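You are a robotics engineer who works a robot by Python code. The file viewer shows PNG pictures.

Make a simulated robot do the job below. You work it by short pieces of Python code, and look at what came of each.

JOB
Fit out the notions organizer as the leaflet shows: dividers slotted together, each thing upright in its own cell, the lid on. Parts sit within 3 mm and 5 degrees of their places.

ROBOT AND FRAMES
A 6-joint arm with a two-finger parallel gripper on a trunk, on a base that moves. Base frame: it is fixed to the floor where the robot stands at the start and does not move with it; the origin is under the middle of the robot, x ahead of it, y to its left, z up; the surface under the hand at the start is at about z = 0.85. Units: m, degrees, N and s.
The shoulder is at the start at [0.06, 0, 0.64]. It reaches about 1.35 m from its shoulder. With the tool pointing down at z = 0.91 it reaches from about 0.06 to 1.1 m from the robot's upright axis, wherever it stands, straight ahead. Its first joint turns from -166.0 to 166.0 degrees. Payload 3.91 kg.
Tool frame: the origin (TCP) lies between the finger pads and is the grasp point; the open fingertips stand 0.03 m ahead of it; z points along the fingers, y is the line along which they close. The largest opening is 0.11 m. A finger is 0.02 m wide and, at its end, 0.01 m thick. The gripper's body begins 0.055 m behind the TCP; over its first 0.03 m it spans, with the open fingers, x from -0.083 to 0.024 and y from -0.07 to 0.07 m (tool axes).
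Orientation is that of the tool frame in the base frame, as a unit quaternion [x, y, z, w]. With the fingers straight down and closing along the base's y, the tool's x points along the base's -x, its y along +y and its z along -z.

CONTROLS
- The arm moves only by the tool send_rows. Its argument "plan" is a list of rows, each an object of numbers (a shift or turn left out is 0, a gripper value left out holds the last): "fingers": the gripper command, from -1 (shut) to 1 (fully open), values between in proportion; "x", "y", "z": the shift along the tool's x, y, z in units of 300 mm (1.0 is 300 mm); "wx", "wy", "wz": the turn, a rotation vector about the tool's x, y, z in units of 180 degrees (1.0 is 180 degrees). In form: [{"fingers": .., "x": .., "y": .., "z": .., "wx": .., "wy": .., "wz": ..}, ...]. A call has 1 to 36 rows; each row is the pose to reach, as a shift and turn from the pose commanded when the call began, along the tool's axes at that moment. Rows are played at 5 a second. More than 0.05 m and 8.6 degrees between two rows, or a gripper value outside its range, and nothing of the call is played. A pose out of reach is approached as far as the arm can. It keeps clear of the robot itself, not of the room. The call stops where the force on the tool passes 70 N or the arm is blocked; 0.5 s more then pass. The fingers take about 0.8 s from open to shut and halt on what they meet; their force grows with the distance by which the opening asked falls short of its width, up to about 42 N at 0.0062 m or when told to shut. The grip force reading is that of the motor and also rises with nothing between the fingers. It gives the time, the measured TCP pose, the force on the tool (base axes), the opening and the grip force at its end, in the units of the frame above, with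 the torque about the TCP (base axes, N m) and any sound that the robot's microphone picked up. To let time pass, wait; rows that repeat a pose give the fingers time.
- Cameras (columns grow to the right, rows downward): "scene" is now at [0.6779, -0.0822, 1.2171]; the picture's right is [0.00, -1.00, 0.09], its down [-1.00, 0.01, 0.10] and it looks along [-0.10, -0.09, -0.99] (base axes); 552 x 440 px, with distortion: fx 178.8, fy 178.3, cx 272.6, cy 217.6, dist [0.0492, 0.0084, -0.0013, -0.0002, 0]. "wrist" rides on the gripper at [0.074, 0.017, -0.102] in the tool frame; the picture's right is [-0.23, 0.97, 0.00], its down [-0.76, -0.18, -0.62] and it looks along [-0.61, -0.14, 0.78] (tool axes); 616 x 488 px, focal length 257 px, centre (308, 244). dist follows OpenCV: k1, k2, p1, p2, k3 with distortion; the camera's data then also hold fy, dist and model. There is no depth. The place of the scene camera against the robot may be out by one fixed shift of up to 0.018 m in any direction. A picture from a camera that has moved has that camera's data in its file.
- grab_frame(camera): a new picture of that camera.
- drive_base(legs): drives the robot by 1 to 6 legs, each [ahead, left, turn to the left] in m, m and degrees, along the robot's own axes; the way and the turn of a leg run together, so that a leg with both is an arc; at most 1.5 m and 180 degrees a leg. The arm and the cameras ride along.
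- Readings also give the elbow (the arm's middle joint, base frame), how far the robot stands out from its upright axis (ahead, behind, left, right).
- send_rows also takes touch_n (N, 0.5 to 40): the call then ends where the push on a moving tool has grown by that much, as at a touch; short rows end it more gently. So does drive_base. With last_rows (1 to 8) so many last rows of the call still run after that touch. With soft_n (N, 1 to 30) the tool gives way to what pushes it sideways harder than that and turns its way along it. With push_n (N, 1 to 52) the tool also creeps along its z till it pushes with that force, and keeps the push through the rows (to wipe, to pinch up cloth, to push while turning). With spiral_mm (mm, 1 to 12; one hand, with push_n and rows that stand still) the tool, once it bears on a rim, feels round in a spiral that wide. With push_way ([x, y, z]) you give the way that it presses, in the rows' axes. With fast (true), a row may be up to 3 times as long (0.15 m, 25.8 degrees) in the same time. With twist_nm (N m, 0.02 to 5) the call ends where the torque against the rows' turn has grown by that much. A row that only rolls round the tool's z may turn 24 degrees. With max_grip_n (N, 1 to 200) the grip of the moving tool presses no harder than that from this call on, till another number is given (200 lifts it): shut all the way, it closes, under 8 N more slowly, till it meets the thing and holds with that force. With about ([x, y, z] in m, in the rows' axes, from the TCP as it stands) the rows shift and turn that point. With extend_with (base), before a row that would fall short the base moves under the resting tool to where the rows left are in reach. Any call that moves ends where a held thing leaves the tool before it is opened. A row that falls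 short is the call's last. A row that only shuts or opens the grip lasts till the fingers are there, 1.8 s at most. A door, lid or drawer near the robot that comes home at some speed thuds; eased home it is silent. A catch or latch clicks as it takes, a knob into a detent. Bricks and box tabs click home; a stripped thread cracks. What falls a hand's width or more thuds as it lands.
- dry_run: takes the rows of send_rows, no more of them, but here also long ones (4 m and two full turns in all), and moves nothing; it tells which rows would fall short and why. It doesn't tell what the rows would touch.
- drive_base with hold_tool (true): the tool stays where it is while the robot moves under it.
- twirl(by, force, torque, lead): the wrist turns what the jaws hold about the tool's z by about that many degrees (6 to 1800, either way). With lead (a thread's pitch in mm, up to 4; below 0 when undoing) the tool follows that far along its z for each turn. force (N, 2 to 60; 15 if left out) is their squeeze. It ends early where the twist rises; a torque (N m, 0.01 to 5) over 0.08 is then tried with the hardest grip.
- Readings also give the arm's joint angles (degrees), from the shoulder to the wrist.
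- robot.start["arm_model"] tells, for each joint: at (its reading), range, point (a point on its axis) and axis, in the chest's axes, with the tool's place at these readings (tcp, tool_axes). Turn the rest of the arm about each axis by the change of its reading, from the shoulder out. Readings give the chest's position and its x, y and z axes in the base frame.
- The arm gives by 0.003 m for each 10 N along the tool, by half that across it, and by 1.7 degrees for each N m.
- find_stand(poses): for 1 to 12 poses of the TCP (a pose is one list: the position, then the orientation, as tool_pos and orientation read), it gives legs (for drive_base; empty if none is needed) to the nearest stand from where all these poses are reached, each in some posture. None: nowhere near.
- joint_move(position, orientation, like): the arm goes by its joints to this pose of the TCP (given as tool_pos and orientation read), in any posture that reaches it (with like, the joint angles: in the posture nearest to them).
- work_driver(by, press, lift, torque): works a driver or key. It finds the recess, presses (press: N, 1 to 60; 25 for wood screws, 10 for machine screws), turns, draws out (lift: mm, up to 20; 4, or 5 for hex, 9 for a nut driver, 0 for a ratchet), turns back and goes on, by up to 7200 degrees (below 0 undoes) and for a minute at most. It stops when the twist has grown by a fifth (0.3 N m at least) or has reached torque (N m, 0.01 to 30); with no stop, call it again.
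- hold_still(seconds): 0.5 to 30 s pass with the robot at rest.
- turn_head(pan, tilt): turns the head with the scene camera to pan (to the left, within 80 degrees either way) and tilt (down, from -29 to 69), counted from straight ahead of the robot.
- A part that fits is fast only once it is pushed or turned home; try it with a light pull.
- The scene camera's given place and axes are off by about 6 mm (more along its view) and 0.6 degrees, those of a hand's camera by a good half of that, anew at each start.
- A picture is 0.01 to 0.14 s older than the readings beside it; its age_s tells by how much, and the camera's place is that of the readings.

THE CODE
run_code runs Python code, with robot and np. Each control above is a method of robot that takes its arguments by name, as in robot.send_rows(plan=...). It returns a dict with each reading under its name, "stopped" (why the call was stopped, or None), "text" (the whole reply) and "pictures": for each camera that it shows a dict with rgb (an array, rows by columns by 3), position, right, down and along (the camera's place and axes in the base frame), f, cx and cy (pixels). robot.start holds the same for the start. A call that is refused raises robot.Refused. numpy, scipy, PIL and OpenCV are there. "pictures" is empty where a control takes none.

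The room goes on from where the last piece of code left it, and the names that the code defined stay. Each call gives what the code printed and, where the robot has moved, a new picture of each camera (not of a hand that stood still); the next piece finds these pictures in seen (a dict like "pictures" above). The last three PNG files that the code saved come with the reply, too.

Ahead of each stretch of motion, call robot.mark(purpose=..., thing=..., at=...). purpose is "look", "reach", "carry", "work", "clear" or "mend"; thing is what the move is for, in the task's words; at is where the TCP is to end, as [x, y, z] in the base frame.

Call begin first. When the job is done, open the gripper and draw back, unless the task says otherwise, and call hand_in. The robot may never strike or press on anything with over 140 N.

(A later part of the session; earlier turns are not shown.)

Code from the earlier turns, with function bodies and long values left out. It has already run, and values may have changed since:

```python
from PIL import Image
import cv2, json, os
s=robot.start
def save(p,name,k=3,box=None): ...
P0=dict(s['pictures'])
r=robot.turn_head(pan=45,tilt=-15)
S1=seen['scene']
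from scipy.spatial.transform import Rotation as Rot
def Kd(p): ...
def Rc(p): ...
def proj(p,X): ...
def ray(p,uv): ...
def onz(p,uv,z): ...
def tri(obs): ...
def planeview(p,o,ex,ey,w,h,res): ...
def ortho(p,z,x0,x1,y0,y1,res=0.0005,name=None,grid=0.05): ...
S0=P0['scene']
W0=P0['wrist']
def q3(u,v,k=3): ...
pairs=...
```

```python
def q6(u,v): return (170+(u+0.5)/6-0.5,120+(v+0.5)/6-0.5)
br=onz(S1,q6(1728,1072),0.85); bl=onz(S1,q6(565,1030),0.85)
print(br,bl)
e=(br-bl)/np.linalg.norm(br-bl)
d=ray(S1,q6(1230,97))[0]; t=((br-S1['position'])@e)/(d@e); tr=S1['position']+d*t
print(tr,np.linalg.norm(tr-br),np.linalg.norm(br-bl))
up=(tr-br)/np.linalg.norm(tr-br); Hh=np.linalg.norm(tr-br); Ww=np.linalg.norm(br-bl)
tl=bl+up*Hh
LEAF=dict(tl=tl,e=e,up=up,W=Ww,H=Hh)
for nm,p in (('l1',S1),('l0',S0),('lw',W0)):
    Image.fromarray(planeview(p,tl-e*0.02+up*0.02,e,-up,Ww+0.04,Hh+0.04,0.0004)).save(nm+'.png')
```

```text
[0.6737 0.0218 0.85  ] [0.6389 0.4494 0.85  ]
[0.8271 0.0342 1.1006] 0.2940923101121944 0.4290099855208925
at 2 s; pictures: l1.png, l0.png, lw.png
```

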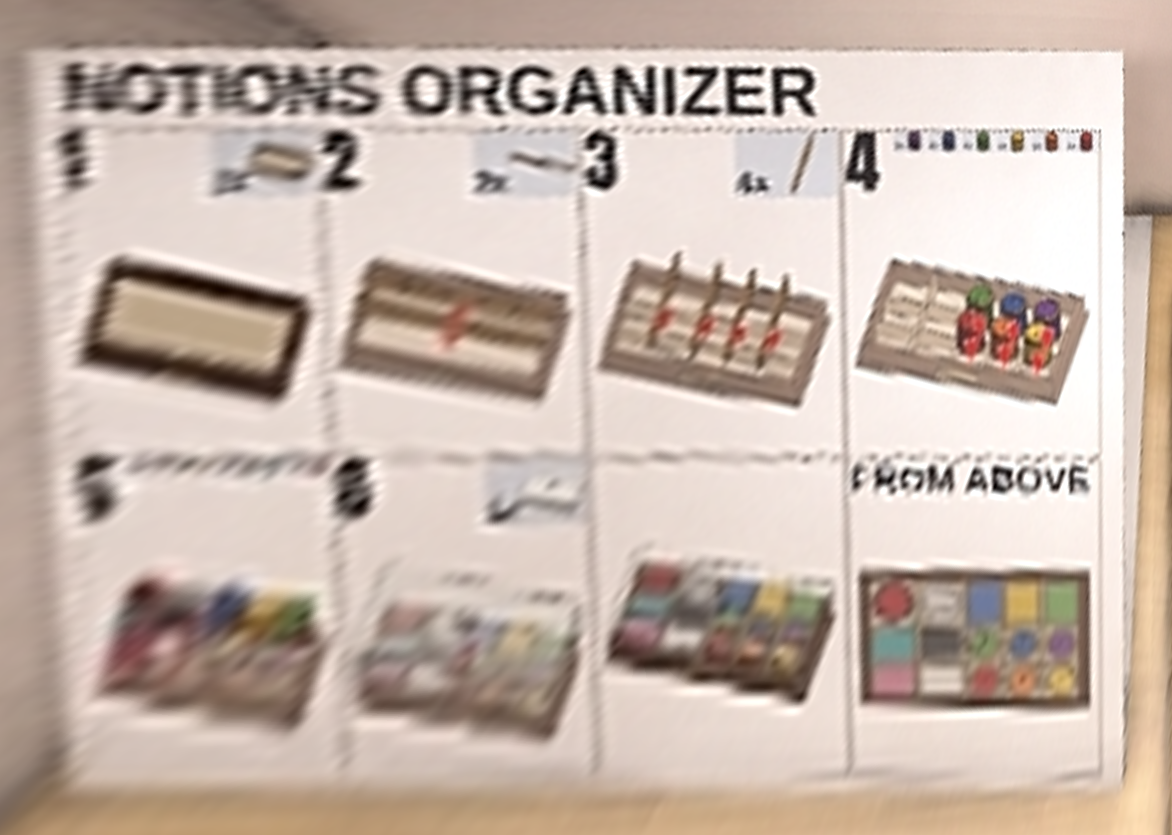

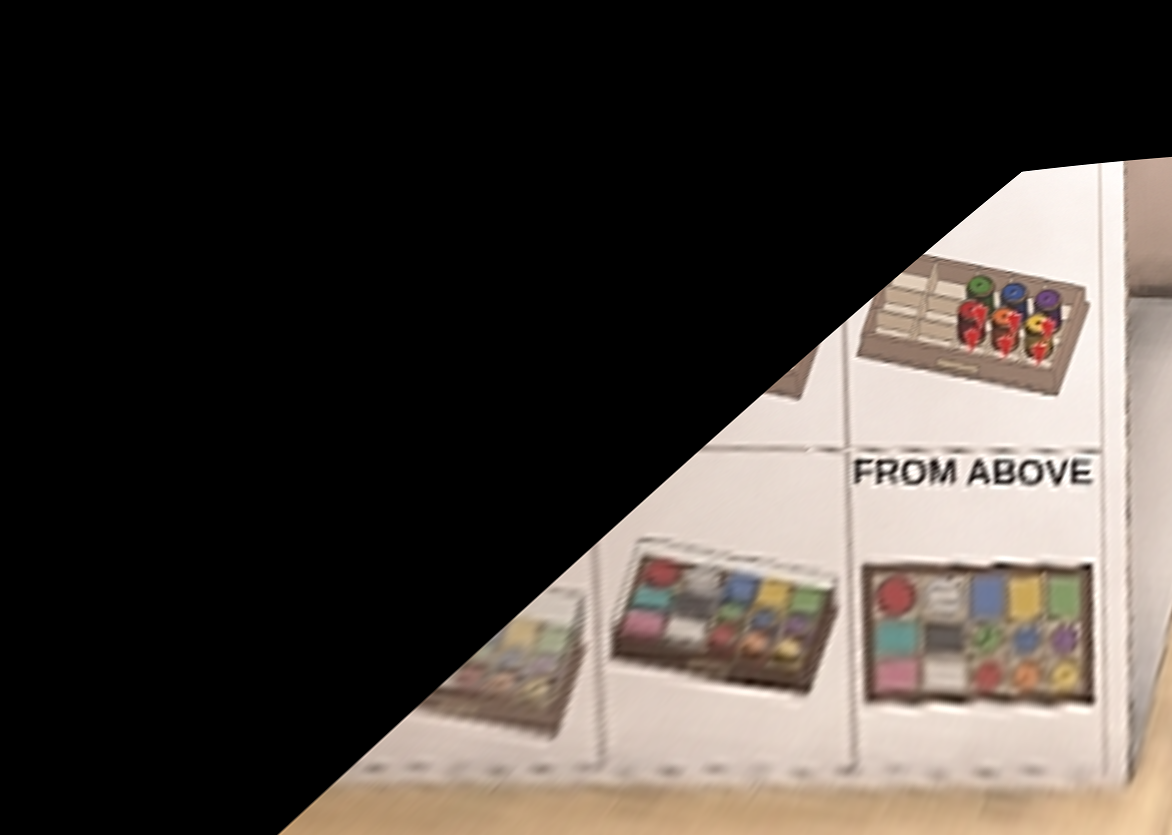

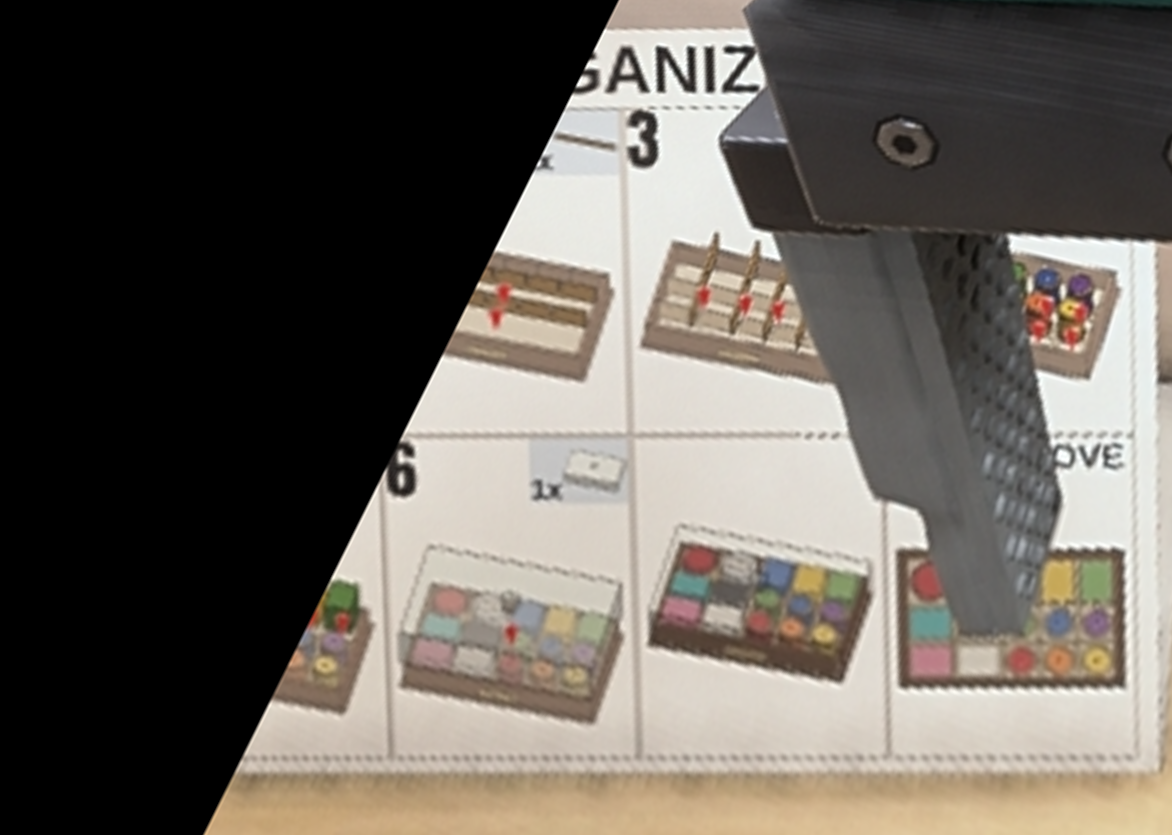

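```python
R0=np.array([[-1,0,0],[0,1,0],[0,0,-1.]])
def Rz(a): return Rot.from_euler('z',a,degrees=True).as_matrix()
def Ryaw(a): return Rz(a)@R0
def yaw_of(R): return np.degrees(np.arctan2(-R[0,1],R[1,1]))
# nominal wrist mount, from the start readings
Rt0=Rot.from_quat(s['orientation']).as_matrix()
MOUNT_R=Rt0.T@Rc(W0)
ST=dict(p=np.array([0.5798,-0.073,1.2032]),R=R0.copy(),yaw=0.0,f=1.0,last=s)
def fcmd(gap): return float(np.clip(gap/0.055-1,-1,1))
def rows_from(poses):
    rows=[]
    for p,R,f in poses:
        d=ST['R'].T@(np.array(p)-ST['p'])/0.3
        w=Rot.from_matrix(ST['R'].T@R).as_rotvec()/np.pi
        row=dict(x=float(d[0]),y=float(d[1]),z=float(d[2]),wx=float(w[0]),wy=float(w[1]),wz=float(w[2]))
        if f is not None: row['fingers']=float(f)
        rows.append(row)
    return rows
def brief(r):
    R=Rot.from_quat(r['orientation']).as_matrix()
    print('t',r['time_s'],'pos',r['tool_pos'],'yaw %.2f'%yaw_of(R),'zaxis',np.round(R[:,2],4),'F',r['contact_force'],'T',r['ft_torque'],'gap',r['finger_gap'],'grip',r['grasp_force'],'stopped',r['stopped'])
    extra=[l for l in r['text'].split('\n') if not any(l.startswith(k) for k in ('time_s','tool_pos','orientation','contact_force','ft_torque','finger_gap','grasp_force','joint angles','elbow','robot x','stands out','chest','head pan'))]
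    if extra: print('  ',extra)
def play(poses,yaw_end,**kw):
    r=robot.send_rows(plan=rows_from(poses),**kw)
    ST['last']=r
    if r['stopped'] or 'push_n' in kw or 'soft_n' in kw:
        ST['p']=np.array(r['tool_pos']); ST['R']=poses[-1][1]; ST['yaw']=yaw_end
    else:
        ST['p']=np.array(poses[-1][0],float); ST['R']=poses[-1][1]; ST['yaw']=yaw_end
    for _,_,f in poses:
        if f is not None: ST['f']=f
    brief(r); return r
def path(wps,v=0.04,w=8.0,blend=0.03,acc=0.018,vend=None):
    """wps: (x,y,z,yaw); rounded corners, eased ends; returns list of (x,y,z,yaw)"""
    P=np.array([list(ST['p'])+[ST['yaw']]]+[list(q) for q in wps],float)
    sc=np.array([1,1,1,v/w])
    def ln(d): d=d*sc; return np.maximum(np.linalg.norm(d[...,:3],axis=-1),np.abs(d[...,3]))
    pts=[P[0]]
    for i in range(1,len(P)-1):
        a,b,c=P[i-1],P[i],P[i+1]
        bl=blend[i-1] if hasattr(blend,'__len__') else blend
        la,lc=ln(b-a),ln(c-b)
        A=b+(a-b)*min(bl/la,0.5); C=b+(c-b)*min(bl/lc,0.5)
        for t in np.linspace(0,1,12): pts.append((1-t)**2*A+2*t*(1-t)*b+t*t*C)
    pts.append(P[-1]); pts=np.array(pts)
    L=np.r_[0,np.cumsum(ln(np.diff(pts,axis=0)))]
    n=1
    while True:
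        k=np.arange(n); st=np.minimum(v,np.minimum(acc*(k+1),(vend or acc*0.6)+acc*0.7*(n-1-k)))
        if st.sum()>=L[-1]: break
        n+=1
    ss=np.cumsum(st)/st.sum()*L[-1]
    return np.stack([np.interp(ss,L,pts[:,j]) for j in range(4)],1)
def go(wps,f=None,fat=0.0,tail=0,send={},**kw):
    Q=path(wps,**kw); n=len(Q)
    poses=[(q[:3],Ryaw(q[3]),(f if (f is not None and i>=fat*n) else None)) for i,q in enumerate(Q)]
    poses+= [poses[-1]]*tail
    assert len(poses)<=36,len(poses)
    return play(poses,Q[-1][3],**send)
VIEWS={'W0':W0,'S0':S0,'S1':S1}
def snap(name,cams=('wrist',)):
    for c in cams:
        p=robot.grab_frame(camera=c)['pictures'][c]
        p['tool_pos']=np.array(ST['last']['tool_pos']); p['quat']=np.array(ST['last']['orientation']); p['gap']=ST['last']['finger_gap']
        VIEWS[c[0].upper()+name]=p
robot.mark(purpose='reach',thing='long divider',at=[0.462,-0.165,0.91])
r=go([(0.51,-0.10,1.15,47)],f=fcmd(0.07))
print(r['text'])
snap('2',('wrist','scene'))
for c in ('W2','S2'): print(c,{k:(v if k!='rgb' else v.shape) for k,v in VIEWS[c].items()})
```

```text
t 4.3 pos [0.5084, -0.0969, 1.1501] yaw 46.88 zaxis [ 0.  0. -1.] F [-0.2, -0.5, -1.1] T [-0.02, -0.01, -0.01] gap 0.0702 grip 0.0 stopped None
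   ["joints allow a turn about the tool's z of: [230.0, -110.0]"]
time_s: 4.3
tool_pos: [0.5084, -0.0969, 1.1501]
orientation: [-0.398, 0.918, 0.0, 0.0]
contact_force: [-0.2, -0.5, -1.1]
ft_torque: [-0.02, -0.01, -0.01]
finger_gap: 0.0702
grasp_force: 0.0
joint angles: [12.4, -12.1, 0.0, 93.4, 0.1, 98.5, -59.3]
elbow: [-0.017, 0.0156, 1.2283]
joints allow a turn about the tool's z of: [230.0, -110.0]
robot x, y, heading: [-0.0023, 0.0032, 0.1]
stands out: [0.608, 0.305, 0.305, 0.305]
chest position: [0.0611, -0.0015, 0.6392]
chest axes: [[1.0, 0.0, -0.0019], [0.0, 1.0, 0.0002], [0.0019, -0.0002, 1.0]]
head pan, tilt: [45.0, -15.0]
W2 {'position': array([ 0.4454, -0.1395,  1.2529]), 'right': array([-0.557 ,  0.8305,  0.001 ]), 'down': array([0.6494, 0.4348, 0.6239]), 'along': array([ 0.5178,  0.3483, -0.7814]), 'f': 257.0, 'cx': 308.0, 'cy': 244.0, 'age_s': 0.087, 'rgb': (488, 616, 3), 'tool_pos': array([ 0.5084, -0.0969,  1.1501]), 'quat': array([-0.398,  0.918,  0.   ,  0.   ]), 'gap': 0.0702}
S2 {'position': array([0.5485, 0.0534, 1.2077]), 'right': array([ 0.5167, -0.4824, -0.7073]), 'down': array([-0.7931, -0.5808, -0.1832]), 'along': array([-0.3225,  0.6557, -0.6827]), 'f': 178.8, 'cx': 272.6, 'cy': 217.6, 'fy': 178.3, 'dist': array([ 0.0492,  0.0084, -0.0013, -0.0002,  0.    ]), 'model': 'radial', 'age_s': 0.076, 'rgb': (440, 552, 3), 'tool_pos': array([ 0.5084, -0.0969,  1.1501]), 'quat': array([-0.398,  0.918,  0.   ,  0.   ]), 'gap': 0.0702}
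at 4 s; pictures: scene, wrist
```

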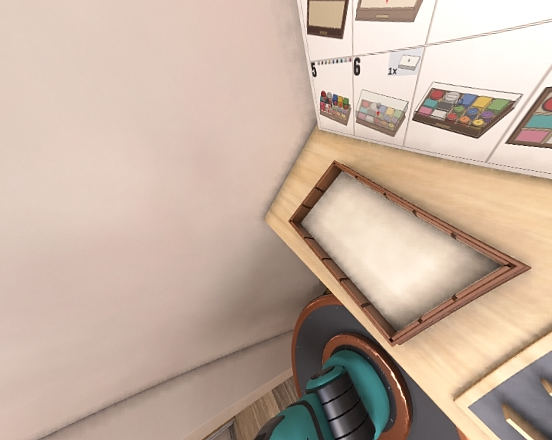

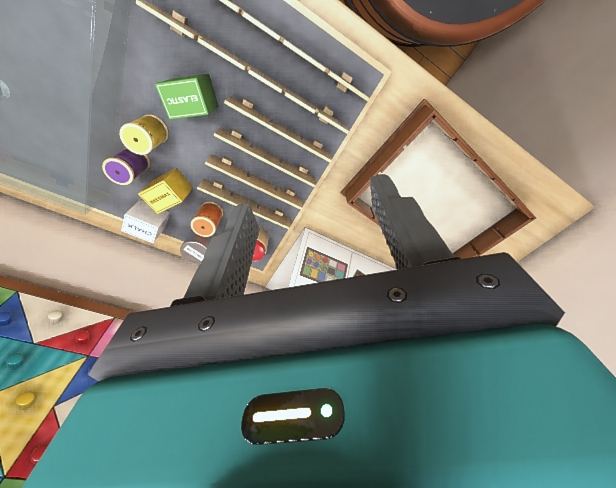

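```python
robot.mark(purpose='look',thing='things and lid',at=[0.51,-0.10,1.15])
r=robot.turn_head(pan=-60,tilt=0)
ST['last']=r
print(r['text'])
snap('3',('scene',))
p=VIEWS['S3'];print({k:(v if k!='rgb' else v.shape) for k,v in p.items()})
for n in ('S0','S1','S2','S3'):
    p=VIEWS[n]
    tp=p.get('tool_pos',np.array(s['tool_pos'])); Rt=Rot.from_quat(p.get('quat',s['orientation'])).as_matrix()
    print(n,Rt.T@(p['position']-tp),Rt.T@p['along'])
save(VIEWS['S2'],'a.png',k=6,box=(290,0,552,180))
save(VIEWS['W2'],'b.png',k=4,box=(90,0,560,310))
```

```text
time_s: 6.5
tool_pos: [0.5084, -0.0969, 1.1501]
orientation: [-0.398, 0.918, 0.0, 0.0]
contact_force: [-0.7, -1.2, 0.0]
ft_torque: [-0.03, -0.02, -0.02]
finger_gap: 0.0702
grasp_force: 0.1
joint angles: [12.4, -12.1, 0.0, 93.4, 0.1, 98.5, -59.3]
elbow: [-0.017, 0.0156, 1.2283]
robot x, y, heading: [-0.0023, 0.0032, 0.1]
stands out: [0.66, 0.305, 0.305, 0.305]
chest position: [0.0611, -0.0015, 0.6392]
chest axes: [[1.0, 0.0, -0.0019], [0.0, 1.0, 0.0002], [0.0019, -0.0002, 1.0]]
head pan, tilt: [-59.9, 0.0]
{'position': array([ 0.6545, -0.0847,  1.2237]), 'right': array([ 0.3662, -0.343 ,  0.865 ]), 'down': array([-0.6826, -0.7308, -0.0008]), 'along': array([ 0.6324, -0.5902, -0.5018]), 'f': 178.8, 'cx': 272.6, 'cy': 217.6, 'fy': 178.3, 'dist': array([ 0.0492,  0.0084, -0.0013, -0.0002,  0.    ]), 'model': 'radial', 'age_s': 0.07, 'rgb': (440, 552, 3), 'tool_pos': array([ 0.5084, -0.0969,  1.1501]), 'quat': array([-0.398,  0.918,  0.   ,  0.   ]), 'gap': 0.0702}
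S0 [-0.0983 -0.0094 -0.0139] [ 0.0972 -0.0849  0.9917]
S1 [-0.1382  0.0736 -0.0558] [-0.2569  0.6847  0.6821]
S2 [-0.1371  0.0735 -0.0576] [-0.2582  0.6836  0.6827]
S3 [-0.1088 -0.0983 -0.0736] [-0.0015 -0.865   0.5018]
at 6 s; pictures: scene, wrist, a.png, b.png
```

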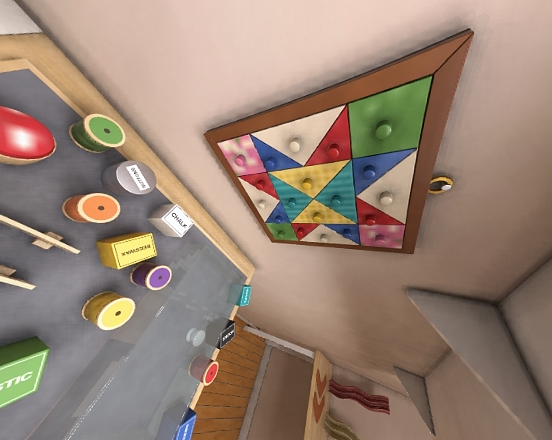

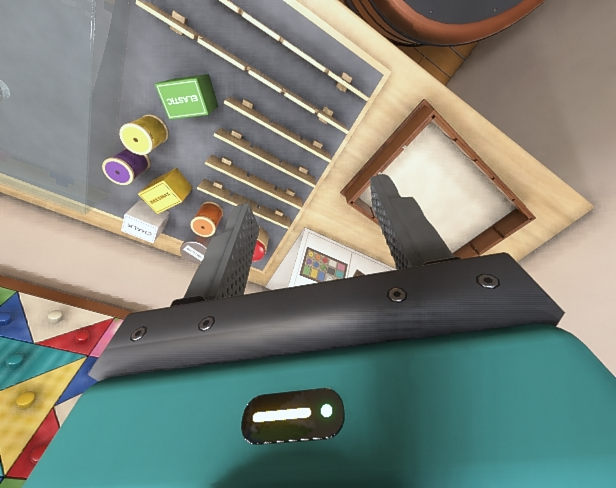

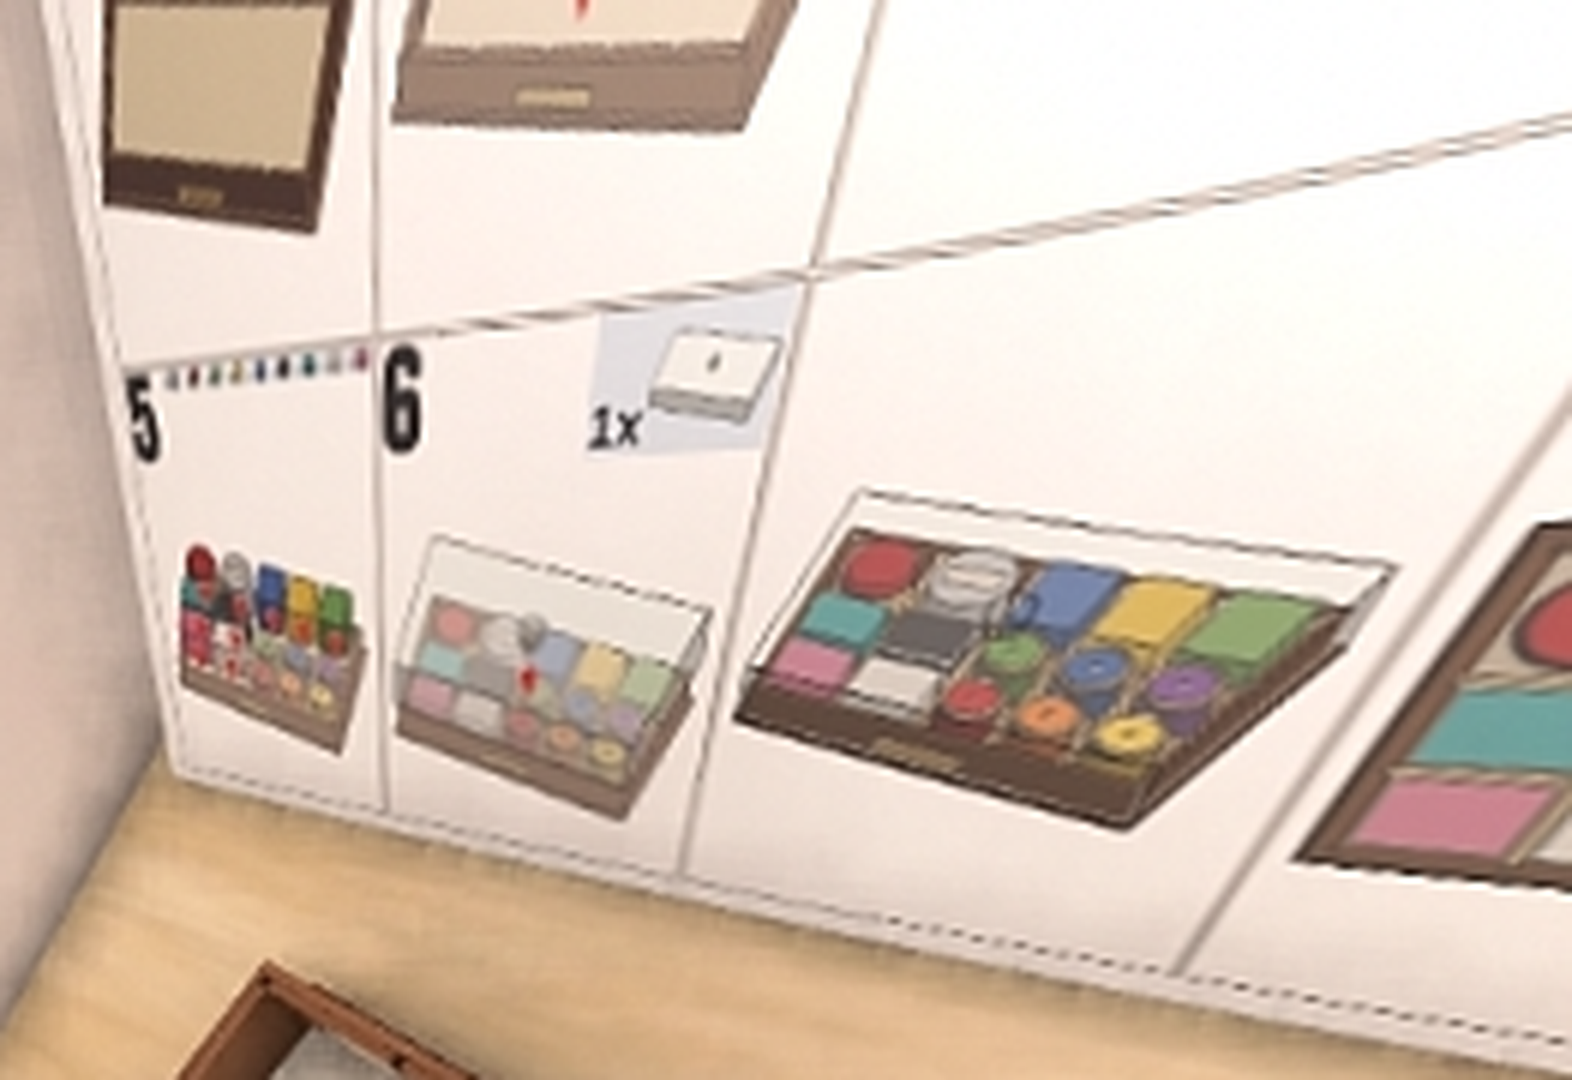

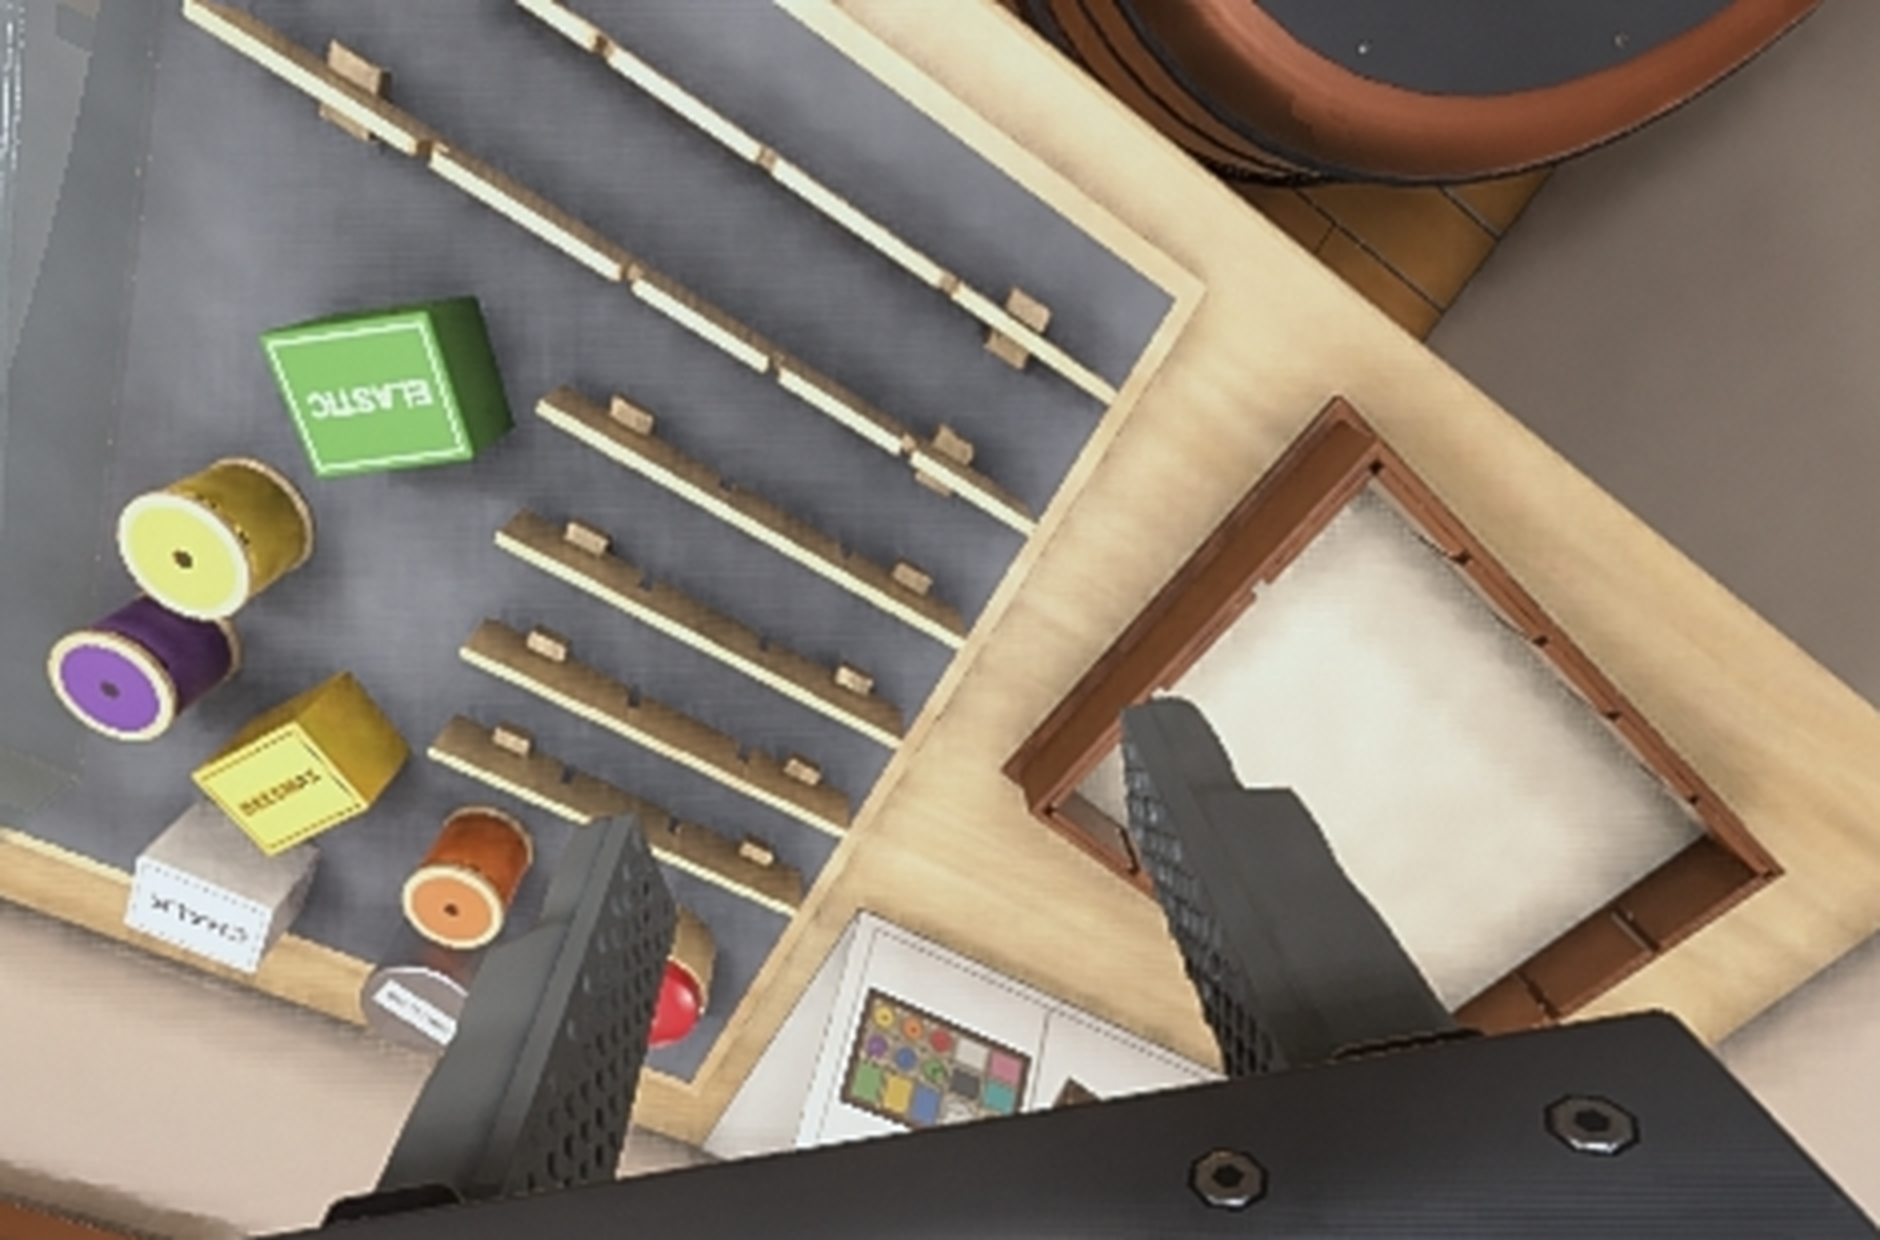

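```python
import time
robot.mark(purpose='look',thing='dividers',at=[0.51,-0.10,1.15])
r=robot.turn_head(pan=0,tilt=0); ST['last']=r; print(r['stands out'],r['head pan, tilt'])
snap('4',('scene',))
W2=VIEWS['W2']
def qb(u,v): return (90+(u+0.5)/4-0.5,(v+0.5)/4-0.5)
pairs={'yel spool':((183,559),(607,562)),'orange':((451,909),(856,647)),
'leaflet corner':((861,910),(1098,459)),'div1 left':((795,910),(1043,489)),'div1 right':((431,749),(781,569)),
'div4 left':((960,644),(980,211)),'div4 right':((540,407),(667,330)),'long1 right':((186,8),(418,307)),'long1 left':((1033,528),(950,88)),'tray corner':((1003,771),(1099,273)),
'elastic':((321,477),(619,466)),'mat':((692,1082),(1092,668))}
for k,(a,b) in pairs.items():
    print(k,tri([(W2,qb(*a)),(W0,q3(*b))]))
for uv in [(1114,397),(955,287),(765,159),(602,43)]: print(onz(W2,qb(*uv),0.89))
print(onz(W0,q3(348,200),0.89))
```

```text
[0.62, 0.305, 0.305, 0.305] [-0.1, 0.0]
yel spool (array([ 0.6488, -0.2651,  0.9181]), [array([-0.7,  0.1]), array([ 0.3, -0.4])])
orange (array([ 0.7318, -0.1488,  0.9181]), [array([-0.3,  0.1]), array([ 0.1, -0.2])])
leaflet corner (array([0.6751, 0.0076, 0.8615]), [array([-0.2,  0.1]), array([ 0.1, -0.2])])
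div1 left (array([ 0.6729, -0.0274,  0.8921]), [array([-0.3,  0.1]), array([ 0.2, -0.3])])
div1 right (array([ 0.6836, -0.1811,  0.8964]), [array([-0.6,  0.2]), array([ 0.3, -0.4])])
div4 left (array([ 0.5413, -0.0379,  0.8913]), [array([-0.2,  0.1]), array([ 0.1, -0.3])])
div4 right (array([ 0.5529, -0.1915,  0.897 ]), [array([-0.8,  0.3]), array([ 0.3, -0.7])])
long1 right (array([ 0.5176, -0.2992,  0.9001]), [array([-1. ,  0.1]), array([ 0.3, -0.6])])
long1 left (array([ 0.4967, -0.0419,  0.8922]), [array([-0.7,  0.3]), array([ 0.3, -1. ])])
tray corner (array([0.5813, 0.0159, 0.8663]), [array([-0.5,  0.2]), array([ 0.3, -0.6])])
elastic (array([ 0.6042, -0.238 ,  0.9103]), [array([-0.7,  0.2]), array([ 0.3, -0.5])])
mat (array([ 0.8108, -0.0094,  0.8701]), [array([-0.8,  0.3]), array([ 0.5, -0.8])])
[ 0.452  -0.0444  0.89  ]
[ 0.4567 -0.1026  0.89  ]
[ 0.4623 -0.1638  0.89  ]
[ 0.4655 -0.2111  0.89  ]
[ 0.4743 -0.31    0.89  ]
at 8 s; pictures: scene, wrist
```

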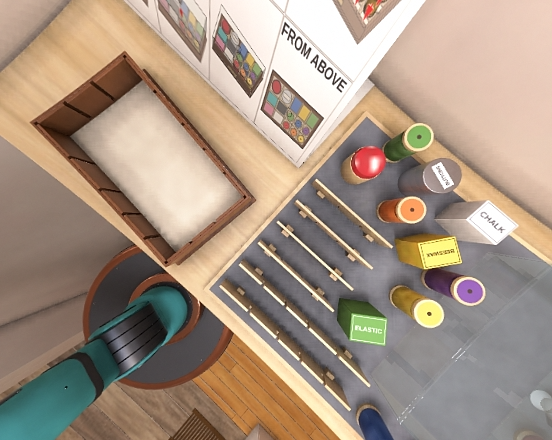

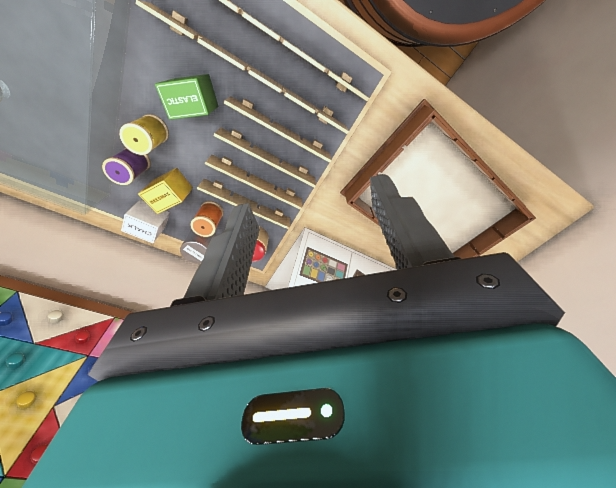

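```python
robot.mark(purpose='reach',thing='long divider',at=[0.464,-0.177,0.905])
r=go([(0.464,-0.177,1.03,94.6)],f=fcmd(0.04))
print(r['text'])
snap('5',('wrist','scene'))
save(VIEWS['W5'],'a.png',k=3); save(VIEWS['S5'],'b.png',k=3)
```

```text
t 10.2 pos [0.4617, -0.1764, 1.0298] yaw 94.78 zaxis [-0.0015  0.0014 -1.    ] F [0.2, 0.0, -0.5] T [0.02, 0.01, 0.0] gap 0.04 grip 0.0 stopped None
   ["joints allow a turn about the tool's z of: [290.0, -50.0]"]
time_s: 10.2
tool_pos: [0.4617, -0.1764, 1.0298]
orientation: [0.736, -0.677, -0.001, 0.0]
contact_force: [0.2, 0.0, -0.5]
ft_torque: [0.02, 0.01, 0.0]
finger_gap: 0.04
grasp_force: 0.0
joint angles: [23.9, -15.3, 0.0, 108.9, 0.1, 86.4, -118.5]
elbow: [-0.0412, 0.0461, 1.225]
joints allow a turn about the tool's z of: [290.0, -50.0]
robot x, y, heading: [-0.0023, 0.0032, 0.1]
stands out: [0.519, 0.305, 0.305, 0.305]
chest position: [0.061, -0.0016, 0.6392]
chest axes: [[1.0, 0.0, -0.0017], [0.0, 1.0, 0.0003], [0.0017, -0.0003, 1.0]]
head pan, tilt: [-0.1, 0.0]
at 10 s; pictures: scene, wrist, a.png, b.png
```

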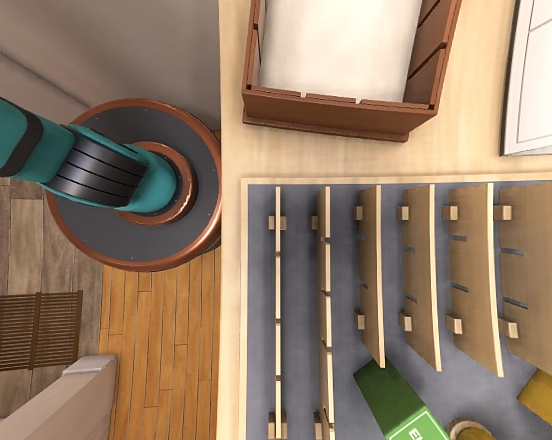

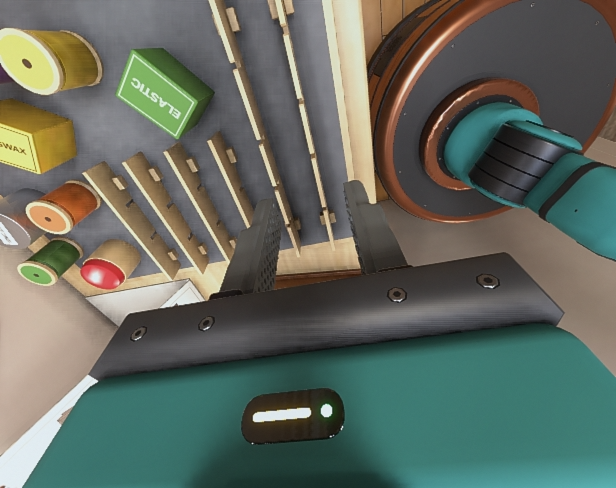

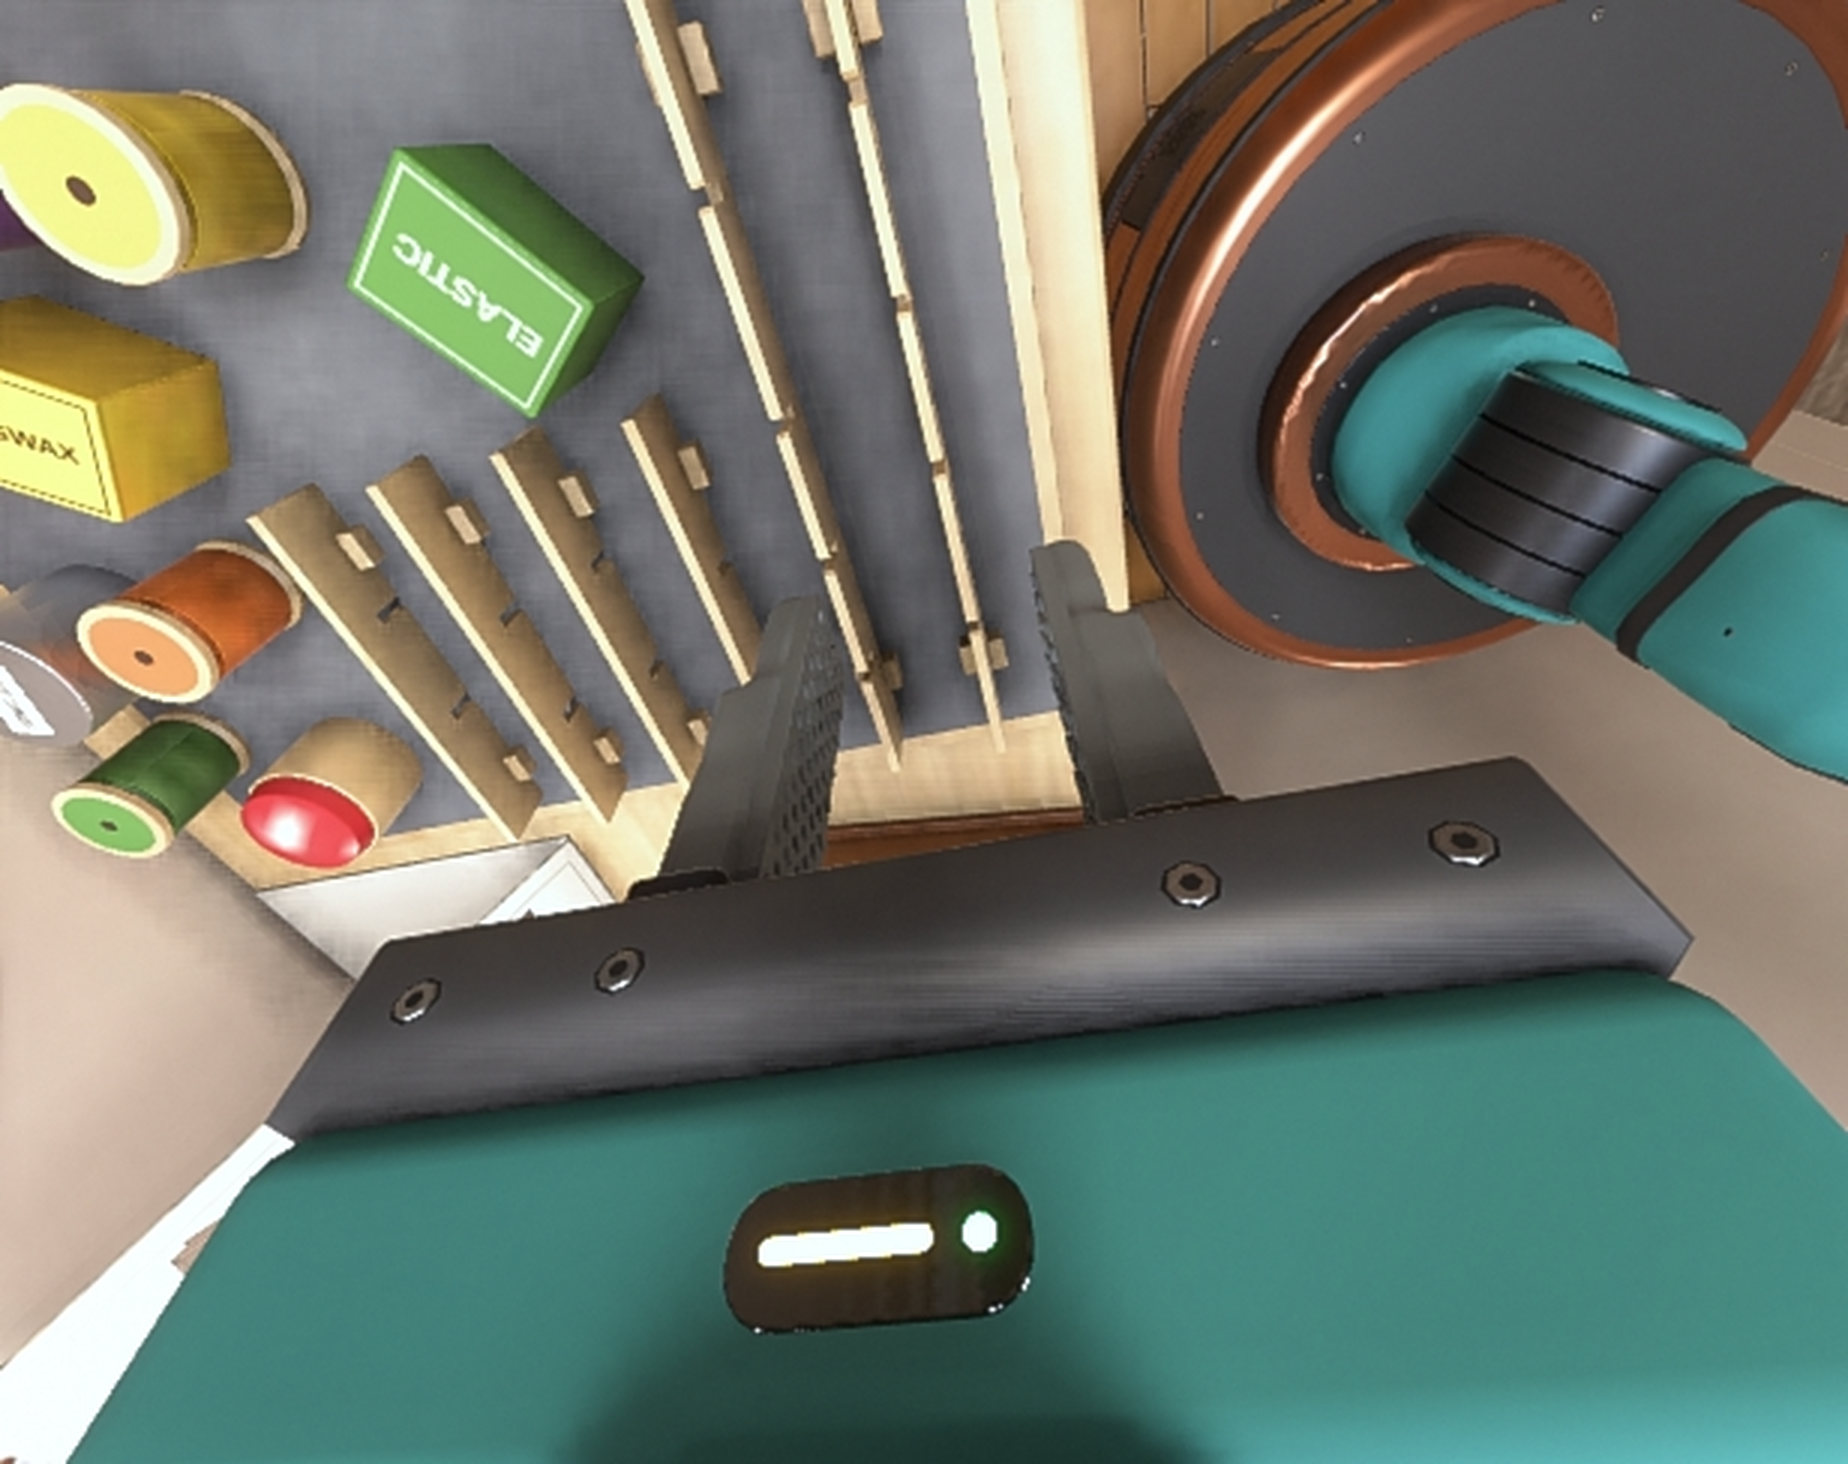

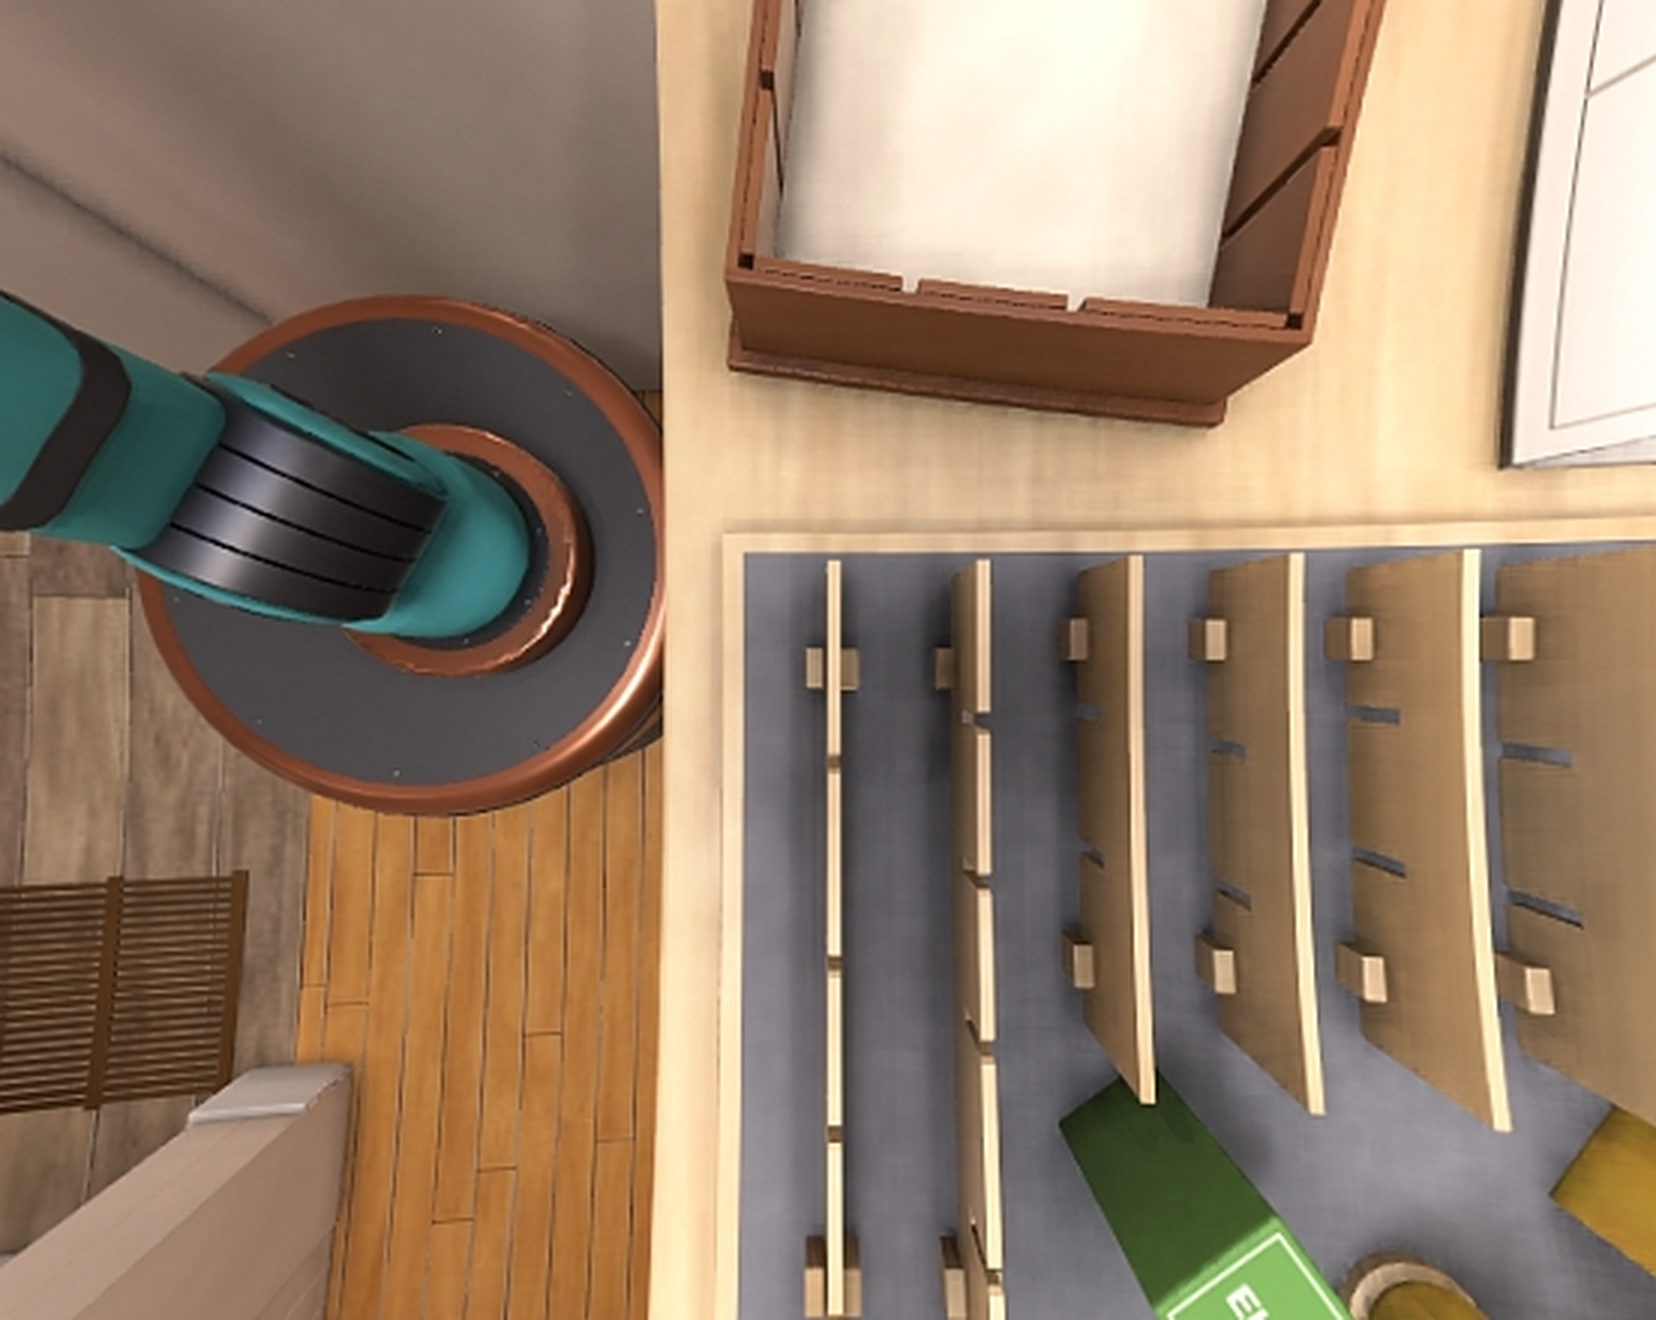

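```python
for n in ('W0','S0','S1'):
    VIEWS[n]['tool_pos']=np.array(s['tool_pos'] if n!='S1' else [0.5798,-0.0731,1.2031]); VIEWS[n]['quat']=np.array(s['orientation'])
for n in sorted(VIEWS):
    p=VIEWS[n]
    tp=p['tool_pos']; Rt=Rot.from_quat(p['quat']).as_matrix()
    print(n,Rt.T@(p['position']-tp),Rt.T@p['along'],Rt.T@p['right'])
for i in range(3):
    g=robot.grab_frame(camera='scene'); print(g['text'][:300].replace('\n',' | '),g['pictures']['scene']['position'],g['pictures']['scene']['along'])
    print(np.abs(g['pictures']['scene']['rgb'].astype(float)-VIEWS['S5']['rgb']).mean())
save(VIEWS['S4'],'a.png',k=3); save(VIEWS['S2'],'b.png',k=3); save(VIEWS['S3'],'c.png',k=4,box=(0,40,300,440))
```

```text
S0 [-0.0983 -0.0094 -0.0139] [ 0.0972 -0.0849  0.9917] [-0.0001 -0.9964 -0.0853]
S1 [-0.138   0.0739 -0.0559] [-0.2569  0.6847  0.6821] [ 0.0013 -0.7056  0.7086]
S2 [-0.1371  0.0735 -0.0576] [-0.2582  0.6836  0.6827] [-0.0011 -0.7069  0.7073]
S3 [-0.1088 -0.0983 -0.0736] [-0.0015 -0.865   0.5018] [ 0.     -0.5017 -0.865 ]
S4 [-0.1087  0.     -0.0169] [-0.001  -0.0014  1.    ] [-0.0009 -1.     -0.0013]
S5 [-0.1097 -0.0001 -0.0161] [-0.0005 -0.0022  1.    ] [ 0.0021 -1.     -0.0023]
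W0 [ 0.0743  0.0178 -0.1012] [-0.606  -0.1392  0.7832] [-0.2264  0.9741 -0.002 ]
W2 [ 0.0742  0.0169 -0.1028] [-0.6082 -0.1399  0.7814] [-0.2254  0.9742 -0.001 ]
W5 [ 0.0736  0.0164 -0.1007] [-0.6062 -0.1414  0.7827] [-0.227   0.9739  0.0002]
taken [ 0.4527 -0.0671  1.0461] [ 0.0007  0.002  -1.    ]
0.8019378568291612
taken [ 0.4527 -0.0671  1.0461] [ 0.0007  0.002  -1.    ]
0.8000356829161177
taken [ 0.4527 -0.0671  1.0461] [ 0.0007  0.002  -1.    ]
0.8005475955204217
at 10 s; pictures: a.png, b.png, c.png
```

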